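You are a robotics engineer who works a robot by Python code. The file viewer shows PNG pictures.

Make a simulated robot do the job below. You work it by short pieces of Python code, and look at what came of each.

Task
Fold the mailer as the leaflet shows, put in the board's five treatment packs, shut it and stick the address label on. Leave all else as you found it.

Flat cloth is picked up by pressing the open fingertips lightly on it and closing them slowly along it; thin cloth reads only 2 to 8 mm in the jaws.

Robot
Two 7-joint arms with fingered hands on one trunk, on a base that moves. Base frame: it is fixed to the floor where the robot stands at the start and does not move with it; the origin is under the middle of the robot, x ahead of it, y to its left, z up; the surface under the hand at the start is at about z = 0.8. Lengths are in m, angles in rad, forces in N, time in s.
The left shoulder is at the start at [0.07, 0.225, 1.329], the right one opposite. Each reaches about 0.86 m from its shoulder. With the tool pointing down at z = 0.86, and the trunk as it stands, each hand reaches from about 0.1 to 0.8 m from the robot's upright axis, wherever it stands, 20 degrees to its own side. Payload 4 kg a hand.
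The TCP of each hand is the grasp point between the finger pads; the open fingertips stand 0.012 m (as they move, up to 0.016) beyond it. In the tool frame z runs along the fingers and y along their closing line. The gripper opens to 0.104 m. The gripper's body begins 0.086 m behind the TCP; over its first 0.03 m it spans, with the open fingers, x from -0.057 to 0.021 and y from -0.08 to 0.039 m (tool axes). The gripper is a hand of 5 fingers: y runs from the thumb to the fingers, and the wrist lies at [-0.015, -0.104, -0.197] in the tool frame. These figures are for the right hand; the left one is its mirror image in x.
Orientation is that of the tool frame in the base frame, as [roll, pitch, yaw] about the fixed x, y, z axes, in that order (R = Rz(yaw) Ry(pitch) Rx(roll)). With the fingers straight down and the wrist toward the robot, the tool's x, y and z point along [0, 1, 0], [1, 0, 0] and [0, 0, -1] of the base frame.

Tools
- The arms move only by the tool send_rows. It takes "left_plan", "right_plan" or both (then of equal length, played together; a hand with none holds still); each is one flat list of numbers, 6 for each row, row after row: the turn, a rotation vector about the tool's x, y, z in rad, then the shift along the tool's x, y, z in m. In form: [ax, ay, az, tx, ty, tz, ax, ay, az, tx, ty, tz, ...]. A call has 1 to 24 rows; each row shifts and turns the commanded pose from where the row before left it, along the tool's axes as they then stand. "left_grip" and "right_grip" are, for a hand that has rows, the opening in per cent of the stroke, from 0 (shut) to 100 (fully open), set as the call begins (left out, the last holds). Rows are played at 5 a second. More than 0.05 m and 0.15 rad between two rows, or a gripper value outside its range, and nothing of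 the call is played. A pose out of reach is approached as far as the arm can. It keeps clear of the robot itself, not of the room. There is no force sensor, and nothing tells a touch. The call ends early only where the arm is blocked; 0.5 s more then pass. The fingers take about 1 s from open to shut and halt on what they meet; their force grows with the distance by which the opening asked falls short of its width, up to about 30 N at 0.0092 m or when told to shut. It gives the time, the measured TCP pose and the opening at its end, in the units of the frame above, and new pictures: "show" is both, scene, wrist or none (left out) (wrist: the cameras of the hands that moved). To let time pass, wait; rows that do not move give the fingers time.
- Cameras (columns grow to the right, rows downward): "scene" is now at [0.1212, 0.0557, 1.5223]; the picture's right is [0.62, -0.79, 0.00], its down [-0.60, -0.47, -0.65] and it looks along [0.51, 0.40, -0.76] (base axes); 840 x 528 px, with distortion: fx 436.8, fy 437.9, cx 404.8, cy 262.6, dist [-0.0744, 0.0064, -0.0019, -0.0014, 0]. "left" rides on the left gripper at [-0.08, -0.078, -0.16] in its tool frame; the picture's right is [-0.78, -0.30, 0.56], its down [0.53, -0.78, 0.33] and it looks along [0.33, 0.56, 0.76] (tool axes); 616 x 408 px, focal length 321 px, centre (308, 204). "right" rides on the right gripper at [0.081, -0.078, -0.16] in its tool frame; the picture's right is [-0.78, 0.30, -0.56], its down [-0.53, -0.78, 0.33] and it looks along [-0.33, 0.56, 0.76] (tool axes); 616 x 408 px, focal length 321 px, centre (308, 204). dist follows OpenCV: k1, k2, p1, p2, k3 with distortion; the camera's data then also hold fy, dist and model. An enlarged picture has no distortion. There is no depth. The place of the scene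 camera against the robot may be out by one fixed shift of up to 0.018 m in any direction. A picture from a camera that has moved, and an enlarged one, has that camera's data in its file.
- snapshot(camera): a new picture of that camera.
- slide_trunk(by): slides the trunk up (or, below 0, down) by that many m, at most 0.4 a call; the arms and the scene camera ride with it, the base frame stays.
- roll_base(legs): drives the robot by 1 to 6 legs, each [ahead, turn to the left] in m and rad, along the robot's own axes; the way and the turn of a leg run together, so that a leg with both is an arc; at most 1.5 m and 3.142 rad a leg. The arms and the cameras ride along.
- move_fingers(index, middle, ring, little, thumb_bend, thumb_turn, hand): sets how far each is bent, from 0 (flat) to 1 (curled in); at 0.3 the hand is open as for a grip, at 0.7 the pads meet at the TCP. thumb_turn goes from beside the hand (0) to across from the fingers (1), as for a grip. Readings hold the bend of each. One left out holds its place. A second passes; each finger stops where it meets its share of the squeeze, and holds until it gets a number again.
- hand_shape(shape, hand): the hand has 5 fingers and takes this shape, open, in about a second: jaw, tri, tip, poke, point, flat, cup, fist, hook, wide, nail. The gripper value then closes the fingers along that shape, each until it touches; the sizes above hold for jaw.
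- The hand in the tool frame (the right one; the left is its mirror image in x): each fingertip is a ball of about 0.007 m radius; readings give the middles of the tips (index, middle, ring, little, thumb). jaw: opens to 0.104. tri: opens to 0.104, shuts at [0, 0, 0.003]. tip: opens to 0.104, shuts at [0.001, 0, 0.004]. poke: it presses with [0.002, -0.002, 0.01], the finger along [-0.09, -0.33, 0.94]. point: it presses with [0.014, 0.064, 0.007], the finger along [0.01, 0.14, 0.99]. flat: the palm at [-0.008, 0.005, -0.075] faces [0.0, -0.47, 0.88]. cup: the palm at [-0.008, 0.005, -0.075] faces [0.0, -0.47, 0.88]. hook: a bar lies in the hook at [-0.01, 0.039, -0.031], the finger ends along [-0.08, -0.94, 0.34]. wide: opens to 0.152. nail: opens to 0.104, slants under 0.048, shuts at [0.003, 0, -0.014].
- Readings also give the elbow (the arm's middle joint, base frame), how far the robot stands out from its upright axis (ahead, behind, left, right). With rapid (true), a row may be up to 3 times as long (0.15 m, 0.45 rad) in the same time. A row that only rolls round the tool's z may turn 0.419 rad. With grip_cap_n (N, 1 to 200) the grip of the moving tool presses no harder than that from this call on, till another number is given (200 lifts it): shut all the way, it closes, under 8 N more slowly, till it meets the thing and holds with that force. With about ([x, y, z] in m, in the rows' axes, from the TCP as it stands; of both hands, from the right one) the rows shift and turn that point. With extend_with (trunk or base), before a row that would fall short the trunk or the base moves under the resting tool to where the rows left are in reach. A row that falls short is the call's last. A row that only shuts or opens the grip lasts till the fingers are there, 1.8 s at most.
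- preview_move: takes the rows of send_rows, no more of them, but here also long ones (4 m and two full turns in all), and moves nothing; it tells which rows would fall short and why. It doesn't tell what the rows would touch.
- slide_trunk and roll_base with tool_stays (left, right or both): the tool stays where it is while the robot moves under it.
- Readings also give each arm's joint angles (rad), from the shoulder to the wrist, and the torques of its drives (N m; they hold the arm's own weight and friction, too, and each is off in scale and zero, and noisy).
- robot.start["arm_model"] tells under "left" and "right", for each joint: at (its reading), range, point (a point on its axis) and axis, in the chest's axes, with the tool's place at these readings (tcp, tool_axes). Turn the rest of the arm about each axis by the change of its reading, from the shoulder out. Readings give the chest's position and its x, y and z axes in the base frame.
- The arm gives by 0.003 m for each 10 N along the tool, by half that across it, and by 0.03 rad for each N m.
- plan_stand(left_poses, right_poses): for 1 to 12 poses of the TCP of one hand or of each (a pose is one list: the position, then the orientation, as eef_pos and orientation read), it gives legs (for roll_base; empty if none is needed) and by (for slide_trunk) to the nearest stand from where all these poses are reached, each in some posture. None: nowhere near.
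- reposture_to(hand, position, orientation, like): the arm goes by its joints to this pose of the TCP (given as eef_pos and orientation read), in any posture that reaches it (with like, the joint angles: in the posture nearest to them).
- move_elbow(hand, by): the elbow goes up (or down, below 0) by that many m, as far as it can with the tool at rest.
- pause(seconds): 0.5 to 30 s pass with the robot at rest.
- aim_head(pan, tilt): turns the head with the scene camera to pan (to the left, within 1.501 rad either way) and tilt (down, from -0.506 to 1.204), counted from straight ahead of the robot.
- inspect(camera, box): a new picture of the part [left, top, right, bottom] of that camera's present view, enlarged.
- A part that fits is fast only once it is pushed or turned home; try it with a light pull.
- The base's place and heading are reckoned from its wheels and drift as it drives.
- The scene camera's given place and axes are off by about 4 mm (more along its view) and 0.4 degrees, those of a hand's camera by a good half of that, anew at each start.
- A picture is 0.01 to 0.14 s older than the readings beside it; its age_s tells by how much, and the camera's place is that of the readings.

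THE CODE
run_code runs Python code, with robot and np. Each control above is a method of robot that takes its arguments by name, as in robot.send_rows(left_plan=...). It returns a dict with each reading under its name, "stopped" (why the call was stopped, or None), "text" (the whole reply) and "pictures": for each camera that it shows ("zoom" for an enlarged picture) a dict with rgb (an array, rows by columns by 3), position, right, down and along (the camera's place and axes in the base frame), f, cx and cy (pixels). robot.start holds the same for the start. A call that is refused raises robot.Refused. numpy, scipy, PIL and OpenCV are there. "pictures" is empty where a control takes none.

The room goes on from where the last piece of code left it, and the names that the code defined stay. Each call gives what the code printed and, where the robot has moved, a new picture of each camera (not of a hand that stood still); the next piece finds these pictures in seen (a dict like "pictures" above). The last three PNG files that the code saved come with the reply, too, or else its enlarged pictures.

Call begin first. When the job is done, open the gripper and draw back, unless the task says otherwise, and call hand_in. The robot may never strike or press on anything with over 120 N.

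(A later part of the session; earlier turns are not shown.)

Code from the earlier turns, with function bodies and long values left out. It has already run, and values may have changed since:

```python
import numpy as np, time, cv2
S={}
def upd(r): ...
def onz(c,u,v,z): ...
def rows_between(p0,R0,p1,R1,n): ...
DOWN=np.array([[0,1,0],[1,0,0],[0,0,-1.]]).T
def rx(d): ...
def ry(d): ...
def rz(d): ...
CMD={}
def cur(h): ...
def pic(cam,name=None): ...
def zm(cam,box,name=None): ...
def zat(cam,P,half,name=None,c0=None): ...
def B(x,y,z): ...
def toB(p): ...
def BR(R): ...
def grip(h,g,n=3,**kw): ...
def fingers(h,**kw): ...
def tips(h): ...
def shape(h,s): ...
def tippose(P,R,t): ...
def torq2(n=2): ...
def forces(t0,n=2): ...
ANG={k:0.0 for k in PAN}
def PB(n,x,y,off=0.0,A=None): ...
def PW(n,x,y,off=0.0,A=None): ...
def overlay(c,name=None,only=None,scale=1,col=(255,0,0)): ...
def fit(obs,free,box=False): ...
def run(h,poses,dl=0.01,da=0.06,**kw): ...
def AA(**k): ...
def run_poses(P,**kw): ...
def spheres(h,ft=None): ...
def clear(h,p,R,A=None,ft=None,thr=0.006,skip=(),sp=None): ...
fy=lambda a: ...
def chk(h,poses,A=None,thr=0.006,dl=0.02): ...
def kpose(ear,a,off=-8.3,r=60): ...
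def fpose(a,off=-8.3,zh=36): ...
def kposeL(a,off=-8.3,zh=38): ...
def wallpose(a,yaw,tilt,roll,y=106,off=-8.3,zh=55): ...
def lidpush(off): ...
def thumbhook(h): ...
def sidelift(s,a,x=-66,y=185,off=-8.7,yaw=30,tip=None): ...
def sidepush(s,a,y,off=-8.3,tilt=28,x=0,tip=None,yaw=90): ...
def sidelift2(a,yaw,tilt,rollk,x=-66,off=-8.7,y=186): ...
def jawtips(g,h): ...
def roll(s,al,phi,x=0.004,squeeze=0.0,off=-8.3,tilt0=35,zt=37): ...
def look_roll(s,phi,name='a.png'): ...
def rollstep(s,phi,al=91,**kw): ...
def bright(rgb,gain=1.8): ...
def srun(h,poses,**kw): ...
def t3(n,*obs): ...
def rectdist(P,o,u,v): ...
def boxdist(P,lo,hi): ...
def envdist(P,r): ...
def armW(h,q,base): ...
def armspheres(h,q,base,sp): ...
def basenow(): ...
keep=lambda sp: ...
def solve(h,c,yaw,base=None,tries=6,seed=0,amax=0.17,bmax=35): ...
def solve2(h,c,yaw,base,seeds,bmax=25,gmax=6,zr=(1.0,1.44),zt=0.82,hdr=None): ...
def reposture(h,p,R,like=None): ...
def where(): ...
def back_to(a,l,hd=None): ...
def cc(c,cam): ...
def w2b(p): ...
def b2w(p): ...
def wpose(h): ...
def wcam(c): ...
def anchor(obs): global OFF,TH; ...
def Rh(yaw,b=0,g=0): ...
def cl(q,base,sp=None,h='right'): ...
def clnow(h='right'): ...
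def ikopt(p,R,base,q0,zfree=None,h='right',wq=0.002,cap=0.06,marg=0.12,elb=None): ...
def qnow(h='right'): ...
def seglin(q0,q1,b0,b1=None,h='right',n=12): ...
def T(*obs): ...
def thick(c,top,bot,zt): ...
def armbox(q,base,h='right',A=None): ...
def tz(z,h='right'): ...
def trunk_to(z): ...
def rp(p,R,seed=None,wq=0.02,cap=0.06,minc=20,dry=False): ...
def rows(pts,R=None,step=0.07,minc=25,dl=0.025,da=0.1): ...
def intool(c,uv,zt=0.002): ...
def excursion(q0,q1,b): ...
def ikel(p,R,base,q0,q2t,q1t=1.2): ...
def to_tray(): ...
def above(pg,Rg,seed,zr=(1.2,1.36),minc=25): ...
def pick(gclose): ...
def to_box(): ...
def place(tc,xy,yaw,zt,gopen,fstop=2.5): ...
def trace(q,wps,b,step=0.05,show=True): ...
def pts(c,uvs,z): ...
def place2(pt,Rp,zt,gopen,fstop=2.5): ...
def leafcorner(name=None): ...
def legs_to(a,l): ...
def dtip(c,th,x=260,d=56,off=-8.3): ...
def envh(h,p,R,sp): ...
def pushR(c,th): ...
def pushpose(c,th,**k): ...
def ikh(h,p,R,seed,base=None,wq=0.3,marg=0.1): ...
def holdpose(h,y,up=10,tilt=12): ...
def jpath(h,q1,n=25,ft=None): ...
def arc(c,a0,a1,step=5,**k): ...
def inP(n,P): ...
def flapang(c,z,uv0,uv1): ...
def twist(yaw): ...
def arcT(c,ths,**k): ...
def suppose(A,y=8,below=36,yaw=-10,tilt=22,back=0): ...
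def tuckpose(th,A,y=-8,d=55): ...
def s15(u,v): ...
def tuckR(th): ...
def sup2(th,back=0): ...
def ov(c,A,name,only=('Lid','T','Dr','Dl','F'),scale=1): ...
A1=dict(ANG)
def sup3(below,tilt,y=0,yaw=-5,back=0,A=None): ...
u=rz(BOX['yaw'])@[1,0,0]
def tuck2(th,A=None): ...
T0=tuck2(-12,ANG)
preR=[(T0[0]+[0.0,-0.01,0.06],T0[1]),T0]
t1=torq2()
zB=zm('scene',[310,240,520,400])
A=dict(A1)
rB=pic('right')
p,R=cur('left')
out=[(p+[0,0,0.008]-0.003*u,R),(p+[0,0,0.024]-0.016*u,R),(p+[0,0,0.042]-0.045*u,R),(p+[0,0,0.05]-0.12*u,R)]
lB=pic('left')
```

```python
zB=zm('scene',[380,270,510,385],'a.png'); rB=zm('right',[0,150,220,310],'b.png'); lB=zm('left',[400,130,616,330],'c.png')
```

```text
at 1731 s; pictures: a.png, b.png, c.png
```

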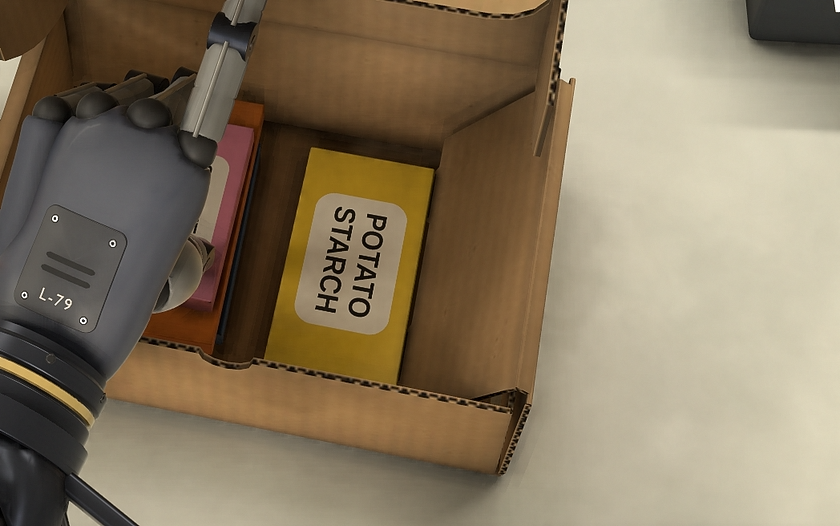

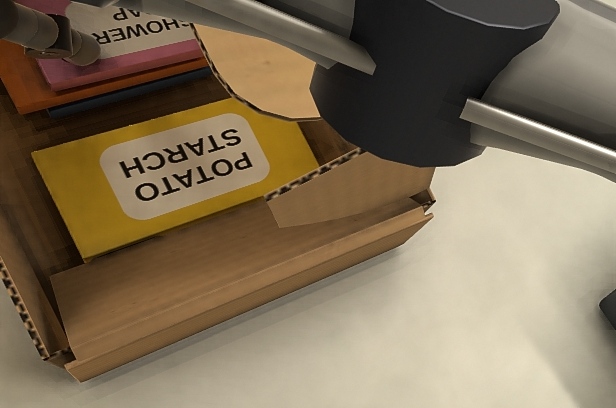

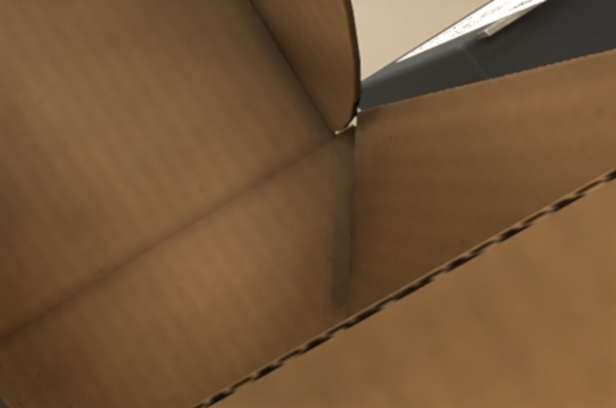

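```python
fingers('left',index=0.42); upd(robot.pause(seconds=1.5)); print(S['left_fingertips'][0])
p,R=cur('left'); out=[(p+[0,0,0.008]-0.001*u,R),(p+[0,0,0.026]-0.012*u,R),(p+[0,0,0.045]-0.04*u,R),(p+[0,0,0.052]-0.12*u,R)]
print(chk('left',out))
srun('left',out,dl=0.008)
p,R=cur('left'); srun('left',[(p+[0,0.13,0.06],R)],dl=0.02)
zB=zm('scene',[300,215,530,385],'a.png'); rB=pic('right'); lB=pic('left')
```

```text
[-0.0067, 0.0584, 0.0023]
clear left {'F:thT': 2, 'T:idx1': 4, 'Lid:idxT': 5, 'T:idx2': 5, 'F:th3': 5} | every row is in reach
2
left at [0.5456 0.4211 0.9555] err [-1.4366 -2.1653  0.8159] mm rot [-0.3  0.1  0.1] w 0.1225
left at [0.5444 0.5543 1.0138] err [-2.6534  1.025  -0.8841] mm rot [-0.3  0.1  0.1] w 0.1226
at 1740 s; pictures: scene, left, a.png
```

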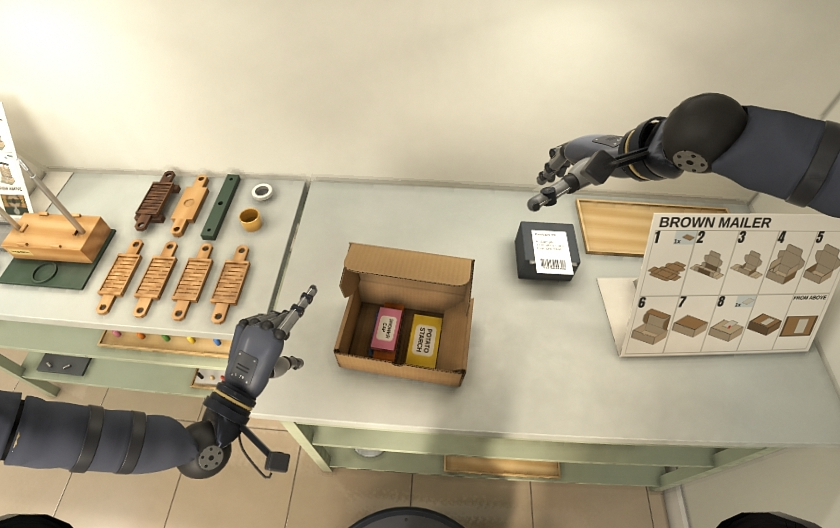

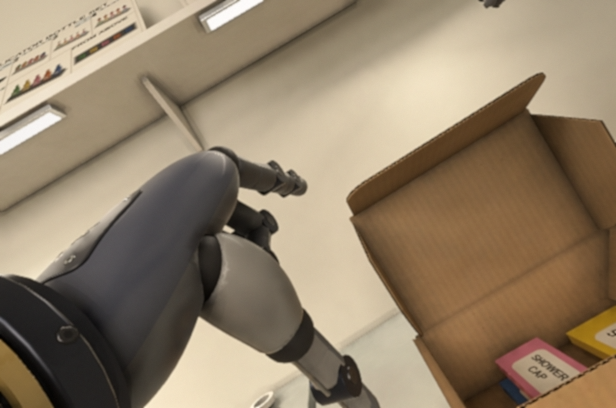

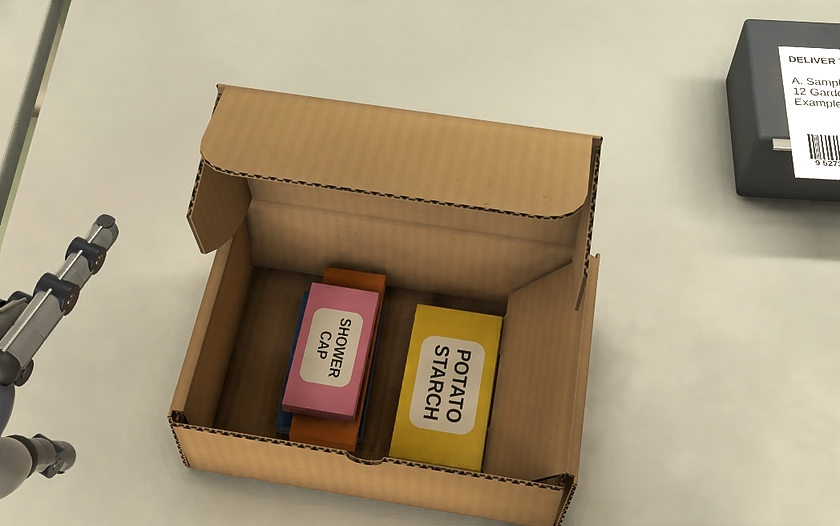

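```python
ANG.update(K=88,Lid=10,T=72,Gr=75,Ir=70)
fit([(zB,'base',(-77.5,119.5),(186,466)),(zB,'F',(-154,115),(170,421)),(zB,'F',(-154,-115),(571,492)),(zB,'Lid',(303,107),(218,86)),(zB,'Lid',(303,-107),(602,138)),(zB,'Dl',(272,175),(189,219)),(zB,'Dr',(272,-175),(583,282)),(zB,'K',(153.5,107),(252,200)),(zB,'T',(371,97),(204,157)),(zB,'T',(371,-97),(583,210)),(zB,'Ir',(71,-278),(510,293)),(zB,'Or',(77.5,-197),(599,256)),
 (lB,'Lid',(303,107),(352,217)),(lB,'K',(153.5,107),(419,336)),(lB,'T',(371,-97),(544,74))],['F','K','Lid','Dl','Dr','T','Ir','Or'],box=True)
overlay(zB,'a.png',only=['Lid','T','Dr','Dl','F','K','Ir','Or','Gr']);
print('yellow',np.array([toB(onz(zB,*uv,0.825)) for uv in [(416,305),(503,317),(391,457)]]).round(4))
```

```text
{'F': np.float64(86.3), 'K': np.float64(85.5), 'Lid': np.float64(13.2), 'Dl': np.float64(85.3), 'Dr': np.float64(89.4), 'T': np.float64(63.5), 'Ir': np.float64(68.5), 'Or': np.float64(87.1)} {'c': array([0.6194, 0.3993, 0.8   ]), 'yaw': np.float64(-7.318195125215873)} res [1.3 3.2 4.6 0.4 0.4 1.5 4.  1.1 1.9 3.9 0.6 1.4 1.9 5.  5.3]
yellow [[ 0.0509 -0.0085  0.025 ]
 [ 0.0518 -0.067   0.025 ]
 [-0.0577 -0.0105  0.025 ]]
at 1740 s; pictures: a.png
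```

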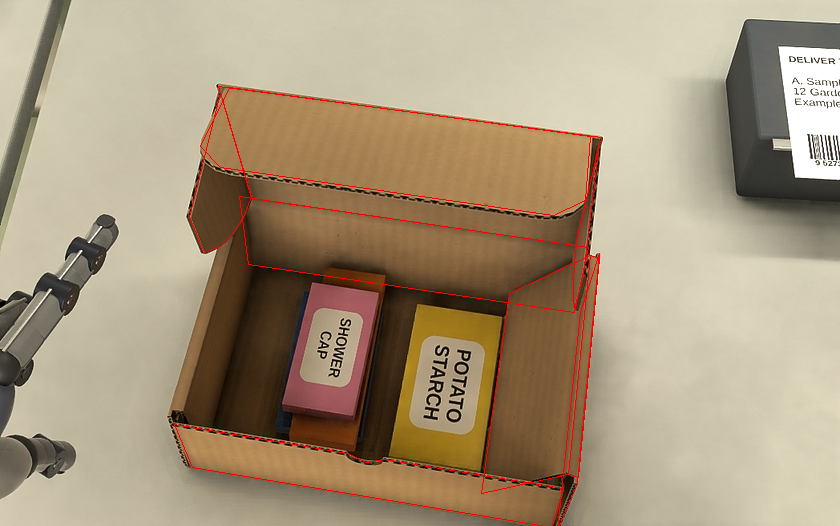

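```python
def lockpose(phi,x=-0.03,be=25,r=48,zt=36,extra=0.0,back=0):
    A=AA(Or=90,Gr=phi/2,Ir=phi/2)
    F=PB('Ir',x*1000,-(203+r),-8.3-back,A); Tq=PB('Or',x*1000,-(118.5+zt),-8.8-back,A)
    d=F-Tq; D=np.linalg.norm(d); tilt=np.degrees(np.arctan2(d[2],d[1]))
    g=float(np.clip(((D+extra)/2-0.0075)/0.00052,0,100))
    R=BR(rz(90)@ry(-tilt)@rx(-be)@DOWN)
    return tippose(B(*((F+Tq)/2)),R,[0,0,0.0035]),g,A,tilt
for x in (-0.04,-0.025):
  for be in (10,20,30):
    for phi,back in ((143,6),(165,0),(180,0)):
        P,g,A,tilt=lockpose(phi,x,be,back=back)
        print(x,be,phi,round(g),round(tilt),clear('right',*P,A=A,ft=jawtips(g,'right'),thr=0.005,skip=('FEr','KEr')))
```

```text
-0.04 10 143 46 14 {'Dr:palm': 0, 'Dr:lit1': 4}
-0.04 10 165 19 -2 {'Ir:idxT': 0, 'Or:thT': 0, 'Ir:midT': 1, 'Ir:ringT': 4, 'Dr:palm': 4}
-0.04 10 180 8 -13 {'Ir:idxT': 0, 'Or:thT': 0, 'Ir:midT': 1, 'Ir:ringT': 3, 'Or:th3': 4}
-0.04 20 143 46 14 {}
-0.04 20 165 19 -2 {'Ir:idxT': 0, 'Or:thT': 0, 'Ir:midT': 1, 'Ir:idx3': 5, 'Ir:ringT': 5}
-0.04 20 180 8 -13 {'Ir:idxT': 0, 'Or:thT': 0, 'Ir:midT': 1, 'F:idx1': 1, 'Ir:ringT': 4, 'Or:th3': 4, 'Ir:idx3': 5}
-0.04 30 143 46 14 {'Ir:idxT': 5}
-0.04 30 165 19 -2 {'F:idx1': -5, 'Ir:idxT': -1, 'Or:thT': 0, 'Ir:midT': 2, 'Ir:idx3': 4}
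-0.04 30 180 8 -13 {'F:idx1': -8, 'Ir:idxT': 0, 'Or:thT': 0, 'Ir:midT': 2, 'Ir:idx3': 4, 'Or:th3': 4, 'Or:th1': 5, 'F:palm': 5, 'Gr:th1': 5}
-0.025 10 143 46 14 {'Dr:palm': -11, 'Dr:lit1': -10}
-0.025 10 165 19 -2 {'Dr:palm': -8, 'Ir:idxT': 0, 'Or:thT': 0, 'Ir:midT': 1, 'Ir:ringT': 4}
-0.025 10 180 8 -13 {'Dr:palm': -8, 'Ir:idxT': 0, 'Or:thT': 0, 'Ir:midT': 1, 'Ir:ringT': 3, 'Or:th3': 4}
-0.025 20 143 46 14 {'Dr:palm': 1, 'Dr:lit1': 4}
-0.025 20 165 19 -2 {'Ir:idxT': 0, 'Or:thT': 0, 'Ir:midT': 1, 'Ir:idx3': 5, 'Ir:ringT': 5}
-0.025 20 180 8 -13 {'Ir:idxT': 0, 'Or:thT': 0, 'Ir:midT': 1, 'Ir:ringT': 4, 'Or:th3': 4, 'Ir:idx3': 5}
-0.025 30 143 46 14 {'Ir:idxT': 5}
-0.025 30 165 19 -2 {'Ir:idxT': -1, 'Or:thT': 0, 'Ir:midT': 2, 'Ir:idx3': 4}
-0.025 30 180 8 -13 {'Ir:idxT': 0, 'Or:thT': 0, 'Ir:midT': 2, 'F:idx1': 3, 'F:palm': 4, 'Ir:idx3': 4, 'Or:th3': 4, 'Or:th1': 5, 'Gr:th1': 5}
at 1740 s; pictures: none, as the robot has not moved
```

```python
shape('right','jaw'); grip('right',50,6); upd(robot.pause(seconds=1.0)); print(S['right_fingertips'])
P,g,A,tilt=lockpose(143,-0.031,21,back=7); print(g)
Pup=(P[0]+P[1]@[0,0,-0.085],P[1])
pre=[(np.array([0.57,0.15,1.08]),Rh(60)),(Pup[0]+[-0.02,-0.02,0.03],P[1]),Pup,P]
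print(chk('right',pre))
srun('right',pre[:3],dl=0.025,da=0.1); print(clnow())
srun('right',[P],dl=0.01)
zB=zm('scene',[380,280,530,400],'a.png')
```

```text
[[0.0063, 0.0327, 0.0035], [-0.0107, 0.0333, 0.0039], [-0.0273, 0.0336, -0.0001], [-0.0416, 0.0359, -0.0116], [-0.0001, -0.0336, 0.0029]]
47.53218320617227
clear right {} | every row is in reach
99
right at [0.5418 0.2875 0.9215] err [ 0.1934  1.7635 -3.4045] mm rot [0.2 0.2 0.2] w 0.0514
({'leaf': 258, 'strut': 299, 'wall': 473, 'rwall': 346, 'shelf': 424, 'brk': 615, 'disp': 226}, array([ 0.341, -0.078,  1.252]), array([ 0.68,  0.89, -1.57,  1.76,  0.5 , -0.1 , -0.1 ]), np.float64(1.423))
right at [0.5738 0.3021 0.8477] err [-0.4296  1.5388 -0.1129] mm rot [0.2 0.2 0.2] w 0.0514
at 1751 s; pictures: scene, right, a.png
```

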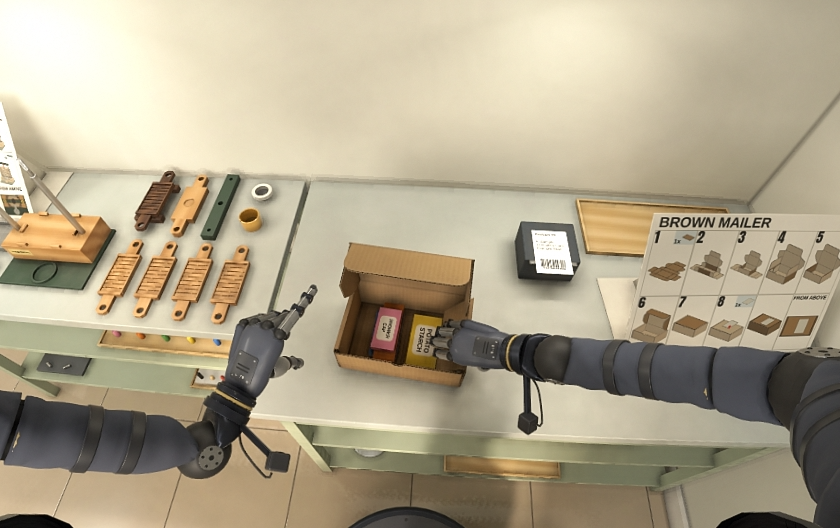

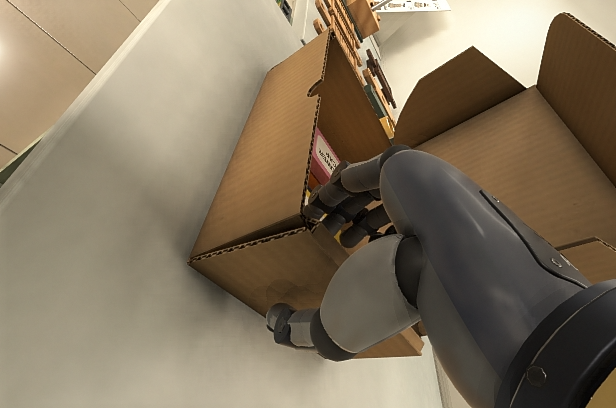

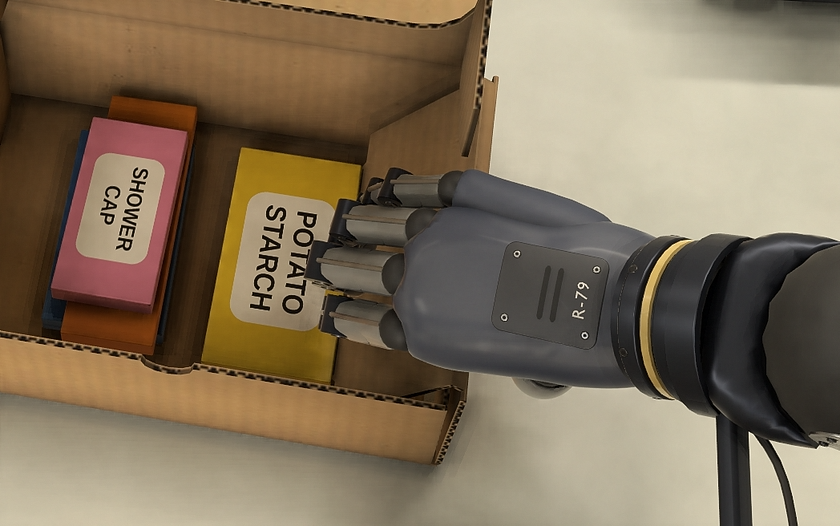

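```python
for phi in (146,154,162,170,176,180):
    P,g,A,tilt=lockpose(phi,-0.031,21,r=46,zt=35)
    run_poses({'right':rows_between(*cur('right'),*P,4)},grips={'right':round(g,1)},grip_cap_n=200,verbose=False); print(phi,round(g,1),S['right_gripper_width'],wpose('right')[0])
grip('right',0,8); print(S['right_gripper_width'],[(toB(t)*1000).round(1) for t in tips('right')])
zB=zm('scene',[380,280,530,400],'a.png')
```

```text
146 32.3 0.0266 [0.5736 0.3014 0.8434]
154 26.8 0.0267 [0.5747 0.2987 0.8427]
162 21.1 0.0159 [0.5742 0.2963 0.8398]
170 15.3 0.0171 [0.5743 0.2938 0.8376]
176 10.9 0.0121 [0.574  0.2931 0.8371]
180 7.9 0.009 [0.5734 0.2919 0.8371]
0.0056 [array([ -34.5, -105.3,   31.2]), array([ -19. , -104.2,   37.5]), array([  -5.3, -103.8,   46.8]), array([   4.9, -104.7,   64.4]), array([ -30.9, -122.4,   35.8])]
at 1761 s; pictures: scene, right, a.png
```

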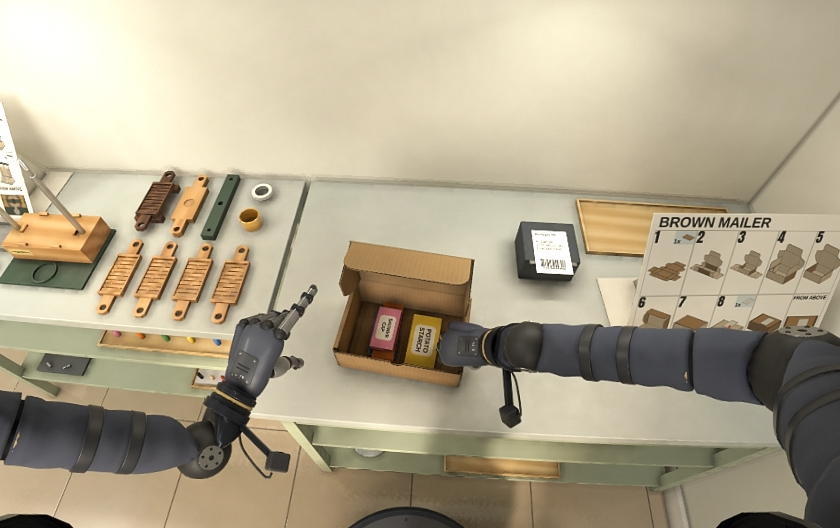

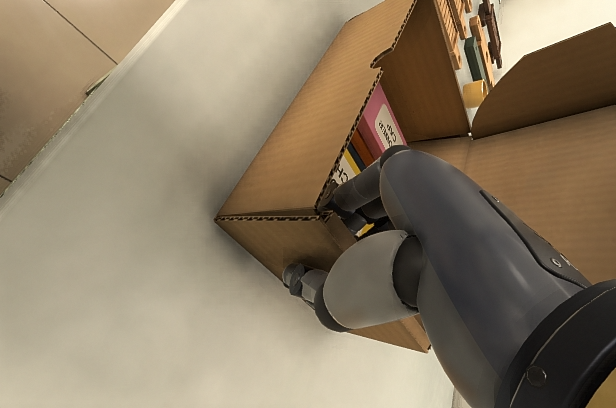

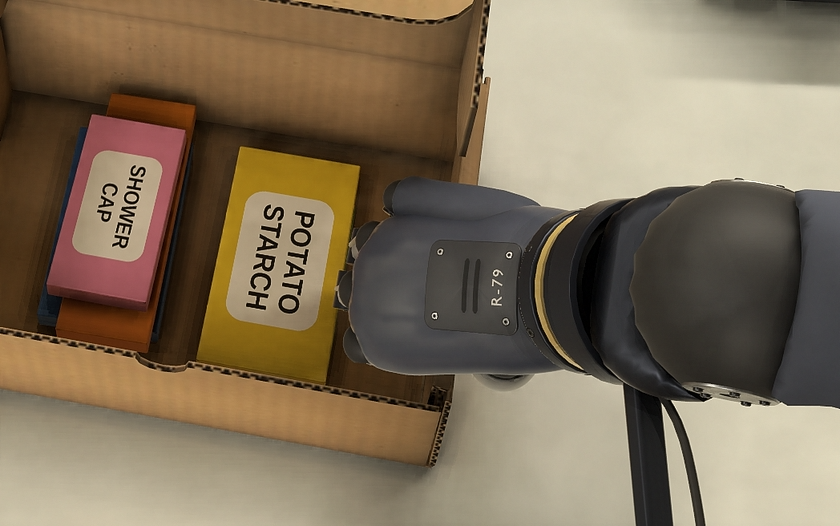

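```python
upd(robot.pause(seconds=10))
grip('right',14,4); grip('right',30,4)
p,R=cur('right'); srun('right',[(p+R@[0,0,-0.09],R),(np.array([0.53,0.17,1.0]),R)],dl=0.012)
upd(robot.pause(seconds=3))
zB=zm('scene',[300,215,530,400],'a.png'); lB=pic('left'); rB=pic('right')
```

```text
right at [0.5304 0.1687 0.9981] err [ 0.4161 -1.2955 -1.9   ] mm rot [ 0.4 -0.3 -0. ] w 0.0309
at 1781 s; pictures: scene, right, a.png
```

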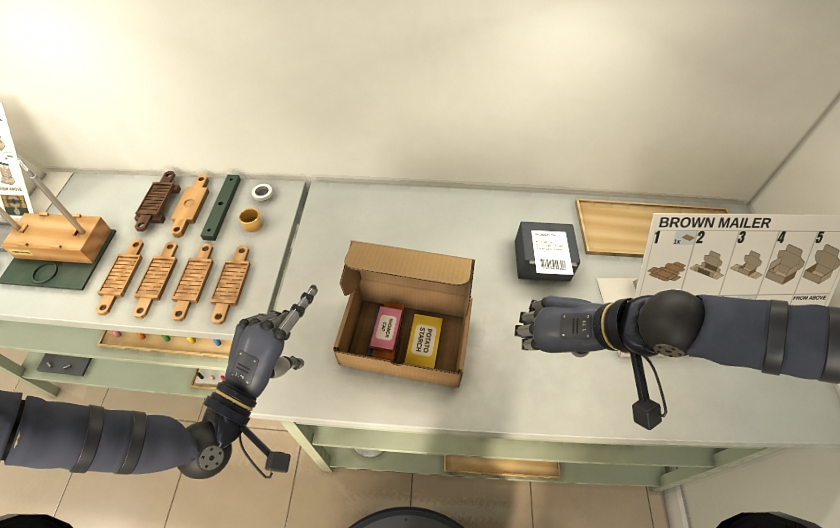

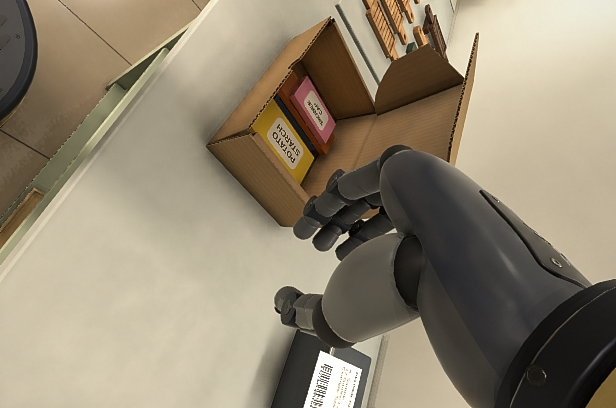

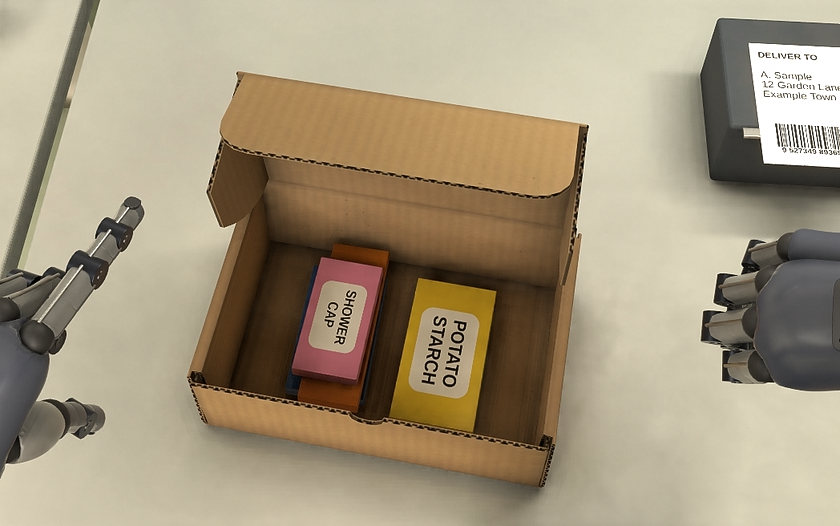

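```python
ANG.update(Or=90,Gr=90,Ir=90)
fit([(zB,'base',(-77.5,119.5),(206,424)),(zB,'base',(-77.5,-119.5),(540,487)),(zB,'F',(-154,115),(191,382)),(zB,'F',(-154,-115),(551,452)),(zB,'Lid',(303,107),(237,72)),(zB,'Lid',(303,-107),(588,126)),(zB,'Dl',(272,175),(208,193)),(zB,'Dr',(272,-175),(569,258)),(zB,'K',(153.5,107),(268,180)),(zB,'T',(371,97),(222,137)),(zB,'T',(371,-97),(567,192)),
 (rB,'base',(-77.5,-119.5),(208,147)),(rB,'F',(-154,115),(332,18)),(rB,'K',(153.5,107),(376,113)),(rB,'T',(371,97),(477,35)),(rB,'Dl',(272,175),(424,43))],['F','K','Lid','Dl','Dr','T'],box=True)
shape('right','point'); shape('left','point'); upd(robot.pause(seconds=1.5))
PTR=np.array(S['right_fingertips']); PTL=np.array(S['left_fingertips']); SPP=spheres('right'); SPL=spheres('left'); print(PTR,PTL)
upd(robot.slide_trunk(by=-0.12,tool_stays='both')); CMD.clear(); print(basenow(),wpose('left')[0],wpose('right')[0],qnow('left'),qnow('right'))
def shutA(psi,th,K=None):
    K=ANG['K'] if K is None else K; return AA(K=K,Lid=psi+90-K,T=th)
def shutR(psi,th):
    return BR(rz(45)@ry(-float(np.interp(psi+th,[75,130,170],[0,25,42])))@DOWN)
def shutpose(psi,th,d=42,y=0,K=None,off=0):
    return tippose(PW('T',303+d,y,-8.3-off,shutA(psi,th,K)),shutR(psi,th),PTR[0])
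for psi,th in ((9,64),(25,75),(50,75),(56,100),(66,102),(72,100)):
    P=shutpose(psi,th); print(psi,th,clear('right',*P,A=shutA(psi,th),thr=0.008,sp=SPP),(PB('T',375,0,0,shutA(psi,th))*1000).round(0),(P[0]+P[1]@[-0.015,-0.104,-0.197]).round(2))
```

```text
{'F': np.float64(85.9), 'K': np.float64(88.1), 'Lid': np.float64(9.7), 'Dl': np.float64(85.5), 'Dr': np.float64(89.4), 'T': np.float64(64.2)} {'c': array([0.6217, 0.3992, 0.8   ]), 'yaw': np.float64(-8.444503310115879)} res [1.5 3.2 1.9 2.4 1.8 1.  0.9 2.9 1.2 2.8 3.4 1.1 1.3 4.6 6.  7.2]
[[ 0.0139  0.0624  0.0004]
 [-0.0099 -0.0073 -0.0571]
 [-0.0247 -0.0104 -0.0635]
 [-0.0365 -0.0098 -0.0673]
 [ 0.0178  0.0306 -0.0269]] [[-0.0134  0.0629  0.0004]
 [ 0.0098 -0.0069 -0.0569]
 [ 0.025  -0.0091 -0.0628]
 [ 0.0365 -0.0093 -0.0663]
 [-0.0165  0.0315 -0.0266]]
[0.1095 0.3774 0.0486 1.3059] [0.5445 0.5523 1.0154] [0.5307 0.1706 1.0001] [ 0.899  1.112 -1.969  2.15   1.717  1.14  -0.848] [ 1.351  1.337 -1.749  2.297  1.154 -0.682 -0.468]
9 64 {'T:idxT': 0, 'T:idx3': 6} [-13.   0. 247.] [0.52 0.27 1.24]
25 75 {'T:idxT': 0, 'T:idx3': 7} [-55.   0. 201.] [0.45 0.26 1.18]
50 75 {'T:idxT': 0, 'T:idx3': 6} [-94.   0. 133.] [0.38 0.25 1.07]
56 100 {'T:idxT': 0, 'T:idx3': 4} [-74.   0.  96.] [0.37 0.24 0.99]
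66 102 {'T:idxT': 0, 'T:idx3': 4, 'F:lit1': 8, 'F:ring1': 8} [-72.   0.  68.] [0.36 0.23 0.94]
72 100 {'F:lit1': -3, 'F:lit2': -2, 'T:idxT': 0, 'F:ring1': 1, 'F:ring2': 2, 'T:idx3': 3, 'F:idxT': 4, 'F:idx3': 5, 'F:mid1': 6, 'F:mid2': 7, 'T:idx2': 8} [-73.   0.  53.] [0.36 0.24 0.92]
at 1788 s; pictures: scene, right, left
```

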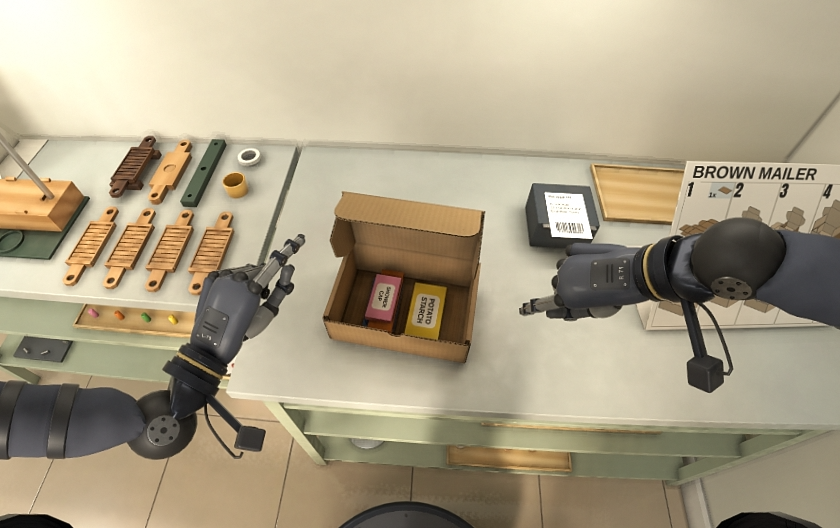

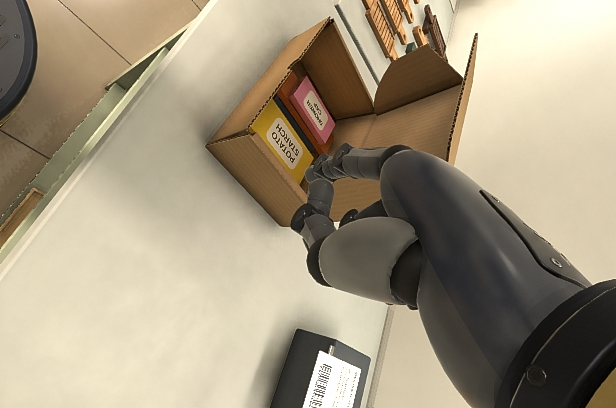

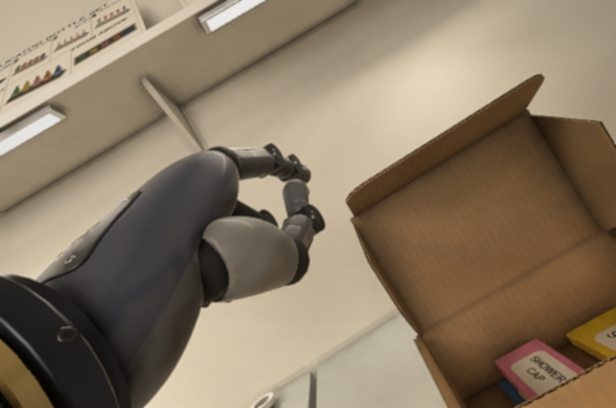

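```python
def shutR(psi,th):
    t=psi+th; return BR(rz(float(np.interp(t,[130,170],[45,25])))@ry(-float(np.interp(t,[75,130,170],[0,25,38])))@DOWN)
RL=BR(Rh(-75,0,-20))
obs=(B(0.03,0.215,0.125),RL)
preL=[(np.array([0.58,0.62,1.02]),BR(rz(-45)@ry(-40)@DOWN)),obs]
print(chk('left',preL)); srun('left',preL,dl=0.02,da=0.1); print(qnow('left'))
psi0=ANG['K']+ANG['Lid']-90
P0=shutpose(psi0,ANG['T'],off=8); preR=[(np.array([0.55,0.20,1.10]),Rh(60)),(P0[0]+[0,0,0.04],P0[1]),P0]
print(chk('right',preR)); srun('right',preR,dl=0.02,da=0.1); print(clnow())
t0=torq2()
seq=[shutpose(psi0,64),shutpose(psi0+3,70),shutpose(psi0+7,75)]+[shutpose(s_,75) for s_ in np.arange(18,31,3)]
srun('right',seq,dl=0.005); print(forces(t0)['right'])
A=shutA(30,75); lB=pic('left'); ov(lB,A,'a.png',scale=1.4); zB=zm('scene',[300,200,530,380]); ov(zB,A,'b.png');
```

```text
clear left {} | every row is in reach
99
left at [0.6828 0.6087 0.9242] err [-0.1417  1.2249 -0.8   ] mm rot [-0.  -0.1  0.1] w 0.0961
[ 1.422  0.651 -2.185  0.97  -0.002  1.011  1.119]
clear right {} | every row is in reach
99
right at [0.6025 0.3473 1.0563] err [-1.1467 -0.0712  1.2617] mm rot [-0.   0.3  0.2] w 0.0
({'leaf': 284, 'strut': 318, 'wall': 396, 'rwall': 397, 'shelf': 277, 'brk': 533, 'disp': 282}, array([ 0.46 , -0.032,  1.275]), array([ 1.47,  0.71, -1.61,  2.07,  0.96, -1.08,  0.92]), np.float64(1.299))
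right at [0.5424 0.3556 0.9919] err [-0.8458 -1.926   1.6489] mm rot [-0.1  0.1 -0.1] w 0.0
[ 4.7  3.9 -2.1]
at 1802 s; pictures: scene, right, left, a.png, b.png
```

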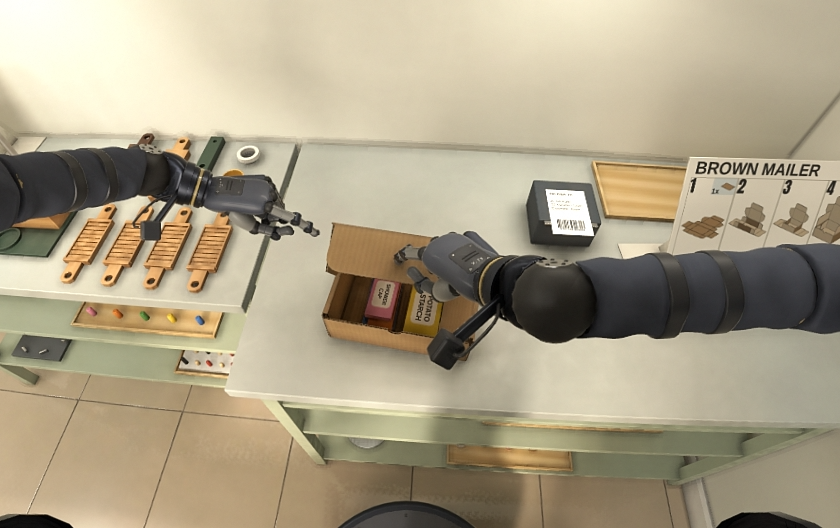

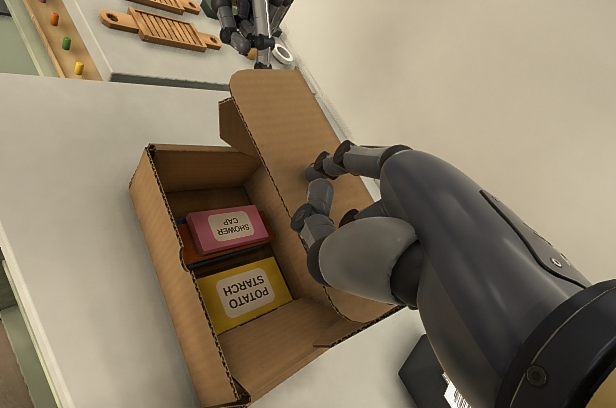

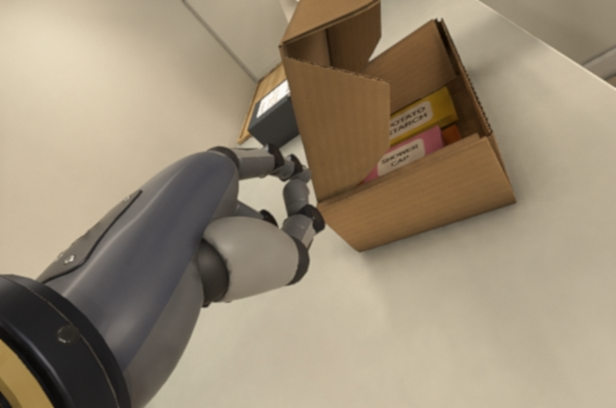

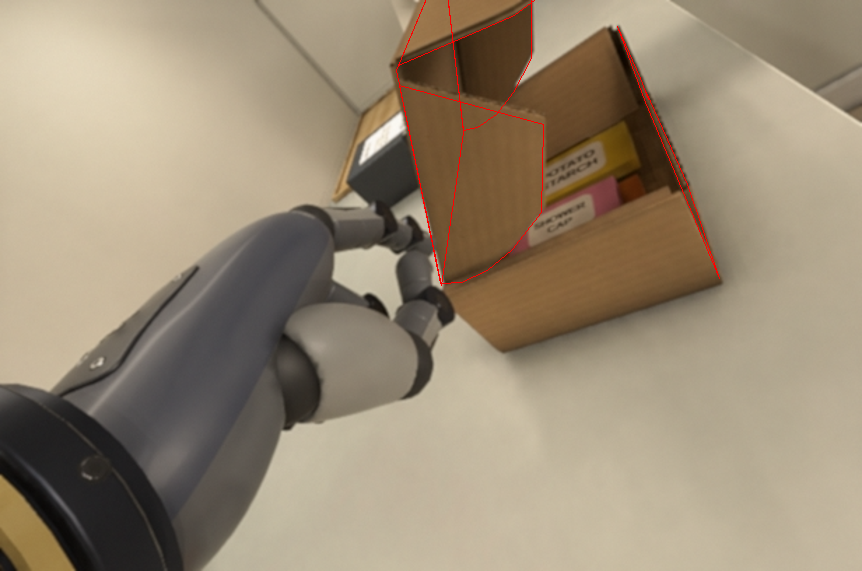

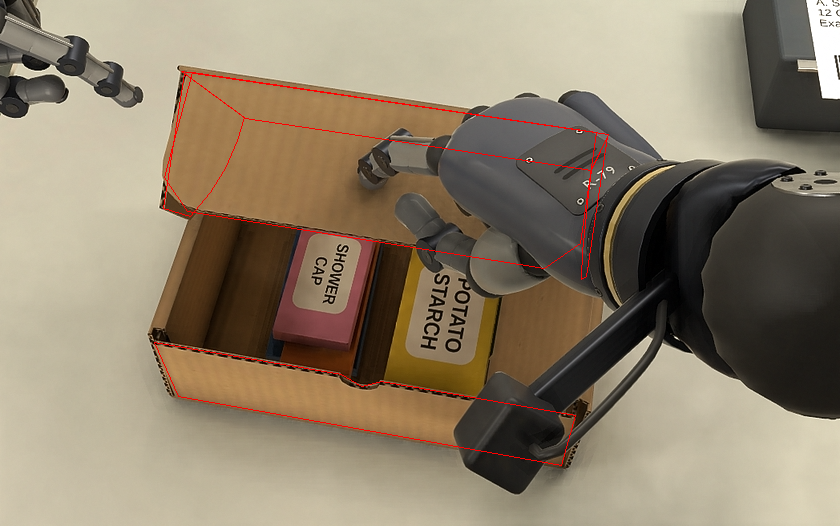

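```python
r1=zm('right',[170,250,410,408],'a.png'); r2=zm('right',[130,100,290,210],'b.png'); l1=zm('left',[330,0,520,130],'c.png')
```

```text
at 1802 s; pictures: a.png, b.png, c.png
```

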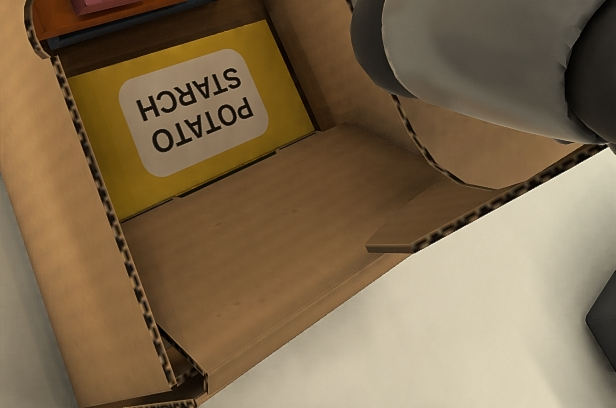

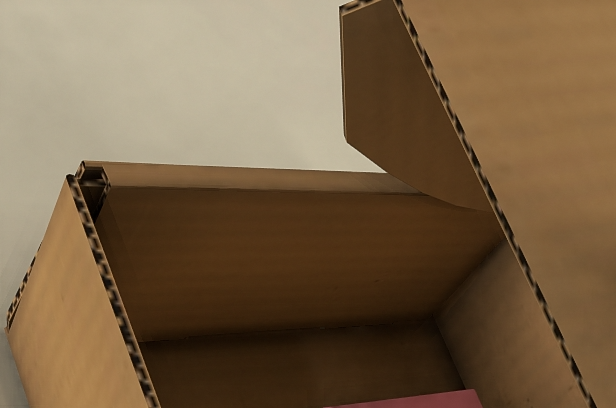

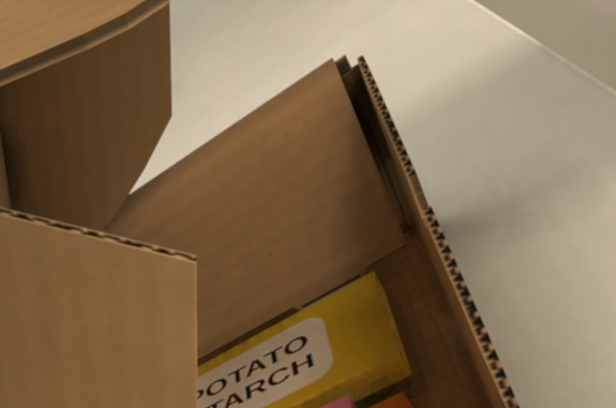

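```python
srun('right',[shutpose(26,70),shutpose(20,64),shutpose(14,60,off=10)],dl=0.006)
p,R=cur('right'); srun('right',[(p+[0,0,0.03],R),(np.array([0.50,0.14,1.06]),Rh(50))],dl=0.025,da=0.1)
c=pic('scene')
zl=zat('scene',B(-0.075,0.114,0.07),14,'a.png',c); zr=zat('scene',B(-0.075,-0.114,0.07),14,'b.png',c); zB=zm('scene',[300,180,530,380],'c.png')
```

```text
right at [0.5887 0.3491 1.053 ] err [ 1.3715 -0.6591  0.4168] mm rot [-0.2  0.1  0.1] w 0.0
right at [0.4996 0.1395 1.0612] err [-0.3994 -0.4794  1.2   ] mm rot [0.1 0.  0. ] w 0.0
at 1808 s; pictures: scene, right, a.png, b.png, c.png
```

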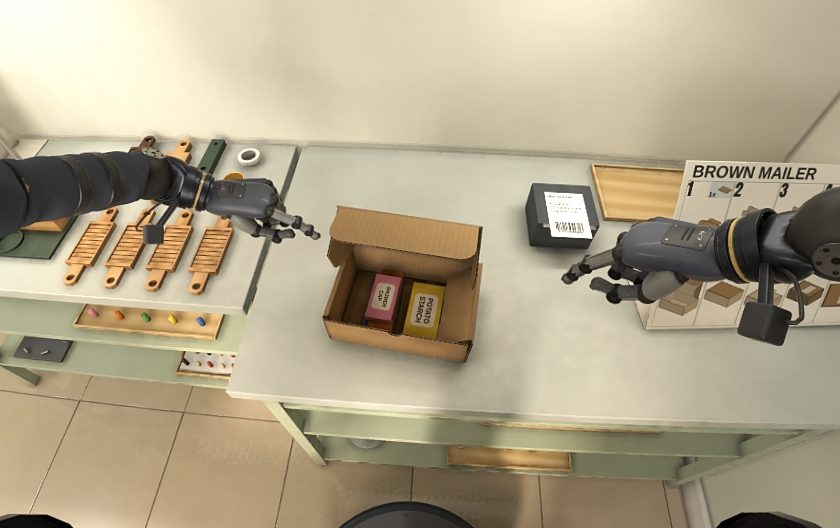

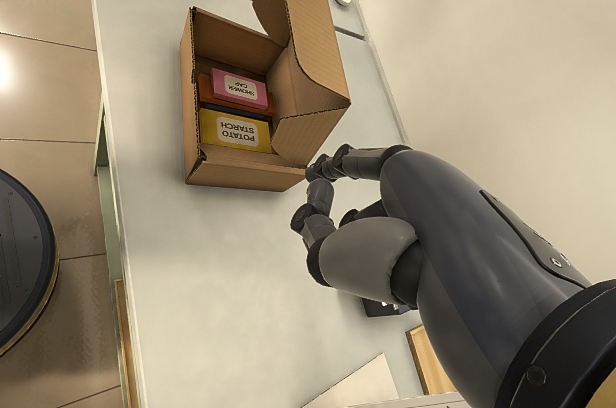

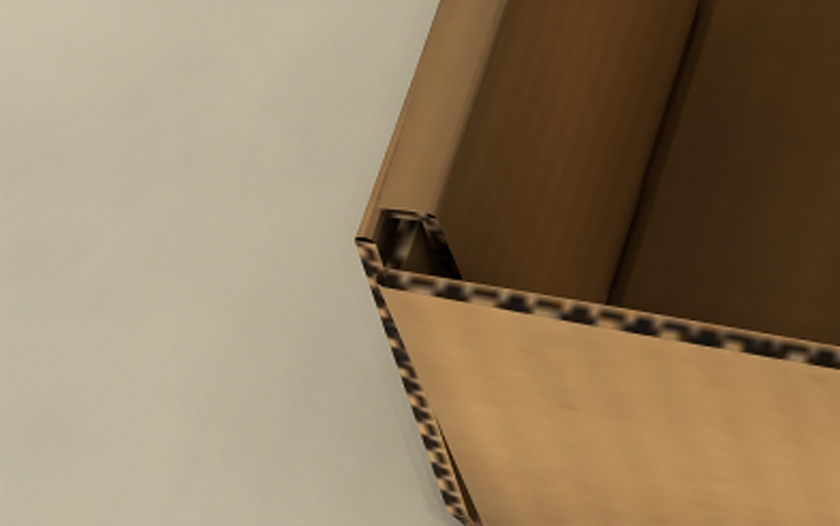

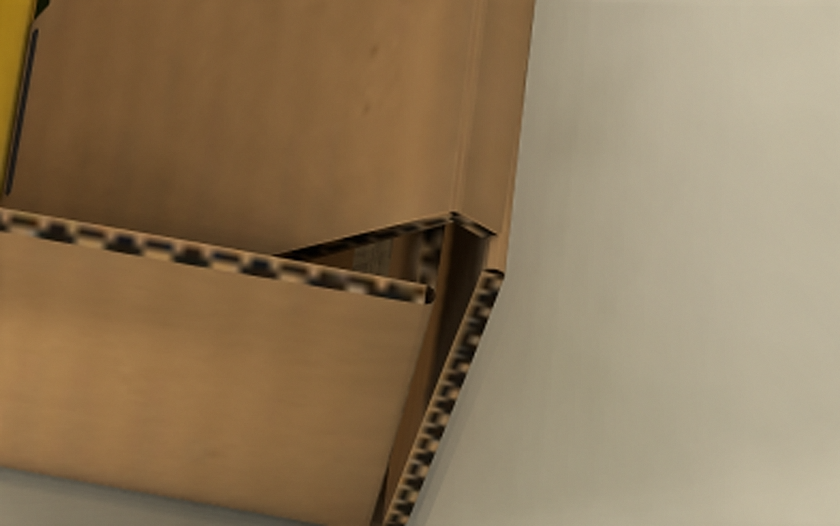

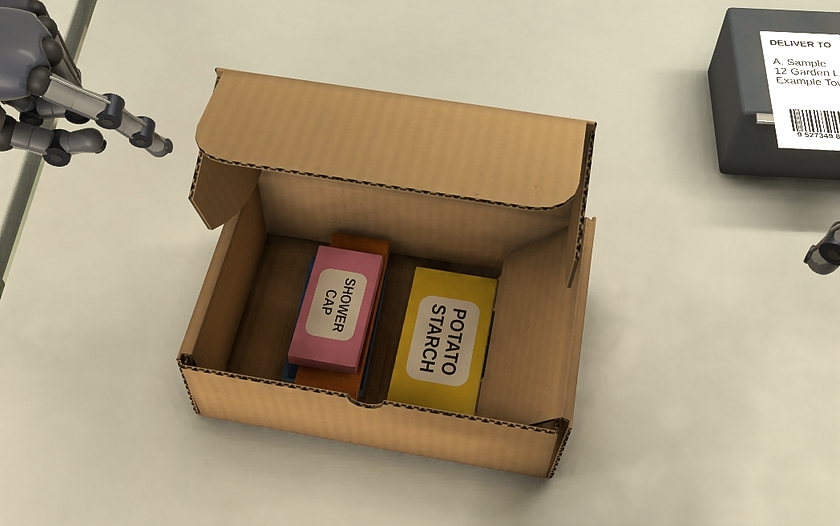

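```python
ANG.update(Lid=18,Gr=62,Ir=83,Or=88)
lB=pic('left')
fit([(zB,'base',(-77.5,119.5),(197,414)),(zB,'base',(-77.5,-119.5),(549,478)),(zB,'F',(-154,115),(181,365)),(zB,'F',(-154,-115),(557,432)),(zB,'Lid',(303,107),(216,70)),(zB,'Lid',(303,-107),(595,123)),(zB,'Dl',(272,175),(190,199)),(zB,'Dr',(272,-175),(577,266)),(zB,'K',(153.5,107),(260,170)),(zB,'T',(371,97),(199,146)),(zB,'T',(371,-97),(576,203))],['F','K','Lid','Dl','Dr','T'],box=True)
def lockpose(phi,x=-0.03,be=25,r=46,zt=35,back=0,tmin=-4):
    A=AA(Or=90,Gr=phi/2-10*(180-phi)/37,Ir=phi/2+10*(180-phi)/37)
    F=PB('Ir',x*1000,-(203+r),-8.3-back,A); Tq=PB('Or',x*1000,-(118.5+zt),-8.8-back,A)
    d=F-Tq; tilt=np.degrees(np.arctan2(d[2],d[1]))
    if tilt<tmin: tilt=tmin; Tq[2]=F[2]-np.tan(np.radians(tilt))*d[1]; d=F-Tq
    D=np.linalg.norm(d); g=float(np.clip((D/2-0.0075)/0.00052,0,100))
    R=BR(rz(90)@ry(-tilt)@rx(-be)@DOWN)
    return tippose(B(*((F+Tq)/2)),R,[0,0,0.0035]),g,A,tilt
for x,be in ((-0.031,21),(-0.04,18),(-0.035,25),(-0.028,30),(-0.02,38)):
    for phi,back in ((145,6),(165,0),(180,0)):
        P,g,A,tilt=lockpose(phi,x,be,back=back)
        print(x,be,phi,round(g),round(tilt),{k:v for k,v in clear('right',*P,A=A,ft=jawtips(g,'right'),thr=0.006,skip=('FEr','KEr')).items() if k[:2] not in ('Ir','Or')})
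```

```text
{'F': np.float64(86.0), 'K': np.float64(92.1), 'Lid': np.float64(14.0), 'Dl': np.float64(84.7), 'Dr': np.float64(88.3), 'T': np.float64(60.8)} {'c': array([0.622 , 0.3993, 0.8   ]), 'yaw': np.float64(-8.667830962654696)} res [0.5 2.1 1.  0.4 1.  1.7 0.1 2.5 1.5 1.7 4.1]
-0.031 21 145 44 16 {'Dr:palm': -11, 'Dr:lit1': -7}
-0.031 21 165 19 4 {'Dr:palm': -7, 'Dr:lit1': 0}
-0.031 21 180 8 -4 {'Dr:palm': -3}
-0.04 18 145 44 16 {'Dr:palm': -7, 'Dr:lit1': -3}
-0.04 18 165 19 4 {'Dr:palm': -3, 'Dr:lit1': 2}
-0.04 18 180 8 -4 {'Dr:palm': 0, 'F:idx1': 6}
-0.035 25 145 44 16 {'Dr:palm': -1, 'Dr:lit1': 2}
-0.035 25 165 19 4 {'Dr:palm': 4}
-0.035 25 180 8 -4 {'F:idx1': 4}
-0.028 30 145 44 16 {'Dr:palm': 0, 'Dr:lit1': 2}
-0.028 30 165 19 4 {'Dr:palm': 6}
-0.028 30 180 8 -4 {'F:idx1': 3}
-0.02 38 145 44 16 {'Dr:palm': 6}
-0.02 38 165 19 4 {'F:idx1': 5}
-0.02 38 180 8 -4 {'F:idx1': 1, 'F:palm': 1}
at 1808 s; pictures: none, as the robot has not moved
```

```python
shape('right','jaw'); grip('right',48,6); upd(robot.pause(seconds=1.0))
X,BE=-0.031,30
P,g,A,tilt=lockpose(145,X,BE,back=7)
Pup=(P[0]+P[1]@[0,0,-0.085],P[1])
pre=[(Pup[0]+[-0.02,-0.03,0.03],P[1]),Pup,P]
print(chk('right',pre))
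srun('right',pre[:2],dl=0.025,da=0.1); srun('right',[P],dl=0.01)
for phi in (148,156,164,172,180):
    P,g,A,tilt=lockpose(phi,X,BE)
    run_poses({'right':rows_between(*cur('right'),*P,4)},grips={'right':round(g,1)},verbose=False); print(phi,round(g,1),S['right_gripper_width'],wpose('right')[0])
t0=torq2(); grip('right',0,5); print(S['right_gripper_width'])
run('right',[(P[0]+[0,0,-0.006],P[1])],dl=0.002); print(forces(t0)['right'])
upd(robot.pause(seconds=4))
grip('right',14,4); grip('right',30,4)
p,R=cur('right'); srun('right',[(p+R@[0,0,-0.075],R)],dl=0.012)
c=pic('scene'); zr=zat('scene',B(-0.075,-0.114,0.07),14,'b.png',c); lB=zm('left',[330,0,520,130],'c.png')
```

```text
clear right {'Dr:palm': 3, 'Dr:lit1': 5} | every row is in reach
3
right at [0.5284 0.286  0.9182] err [-0.31   -0.575  -0.1019] mm rot [-0.4  0.1 -0.1] w 0.0494
right at [0.5738 0.2986 0.8473] err [-0.0282 -1.6568 -0.2699] mm rot [-0.4  0.1 -0.1] w 0.0494
148 30.8 0.0291 [0.5736 0.2997 0.8449]
156 25.3 0.0261 [0.5724 0.2979 0.8432]
164 19.6 0.0177 [0.571  0.2941 0.8402]
172 13.8 0.015 [0.5717 0.293  0.8401]
180 7.8 0.0107 [0.5694 0.29   0.8385]
0.0069
right at [0.57   0.2899 0.8358] err [-2.2384 -0.0731  4.4686] mm rot [-0.1 -0.3  0.2] w 0.007
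[-1.3 -4.6  8.7]
right at [0.5337 0.2996 0.8958] err [-2.1562 -0.5315 -0.325 ] mm rot [-0.2  0.   0.1] w 0.0311
at 1836 s; pictures: scene, right, b.png, c.png
```

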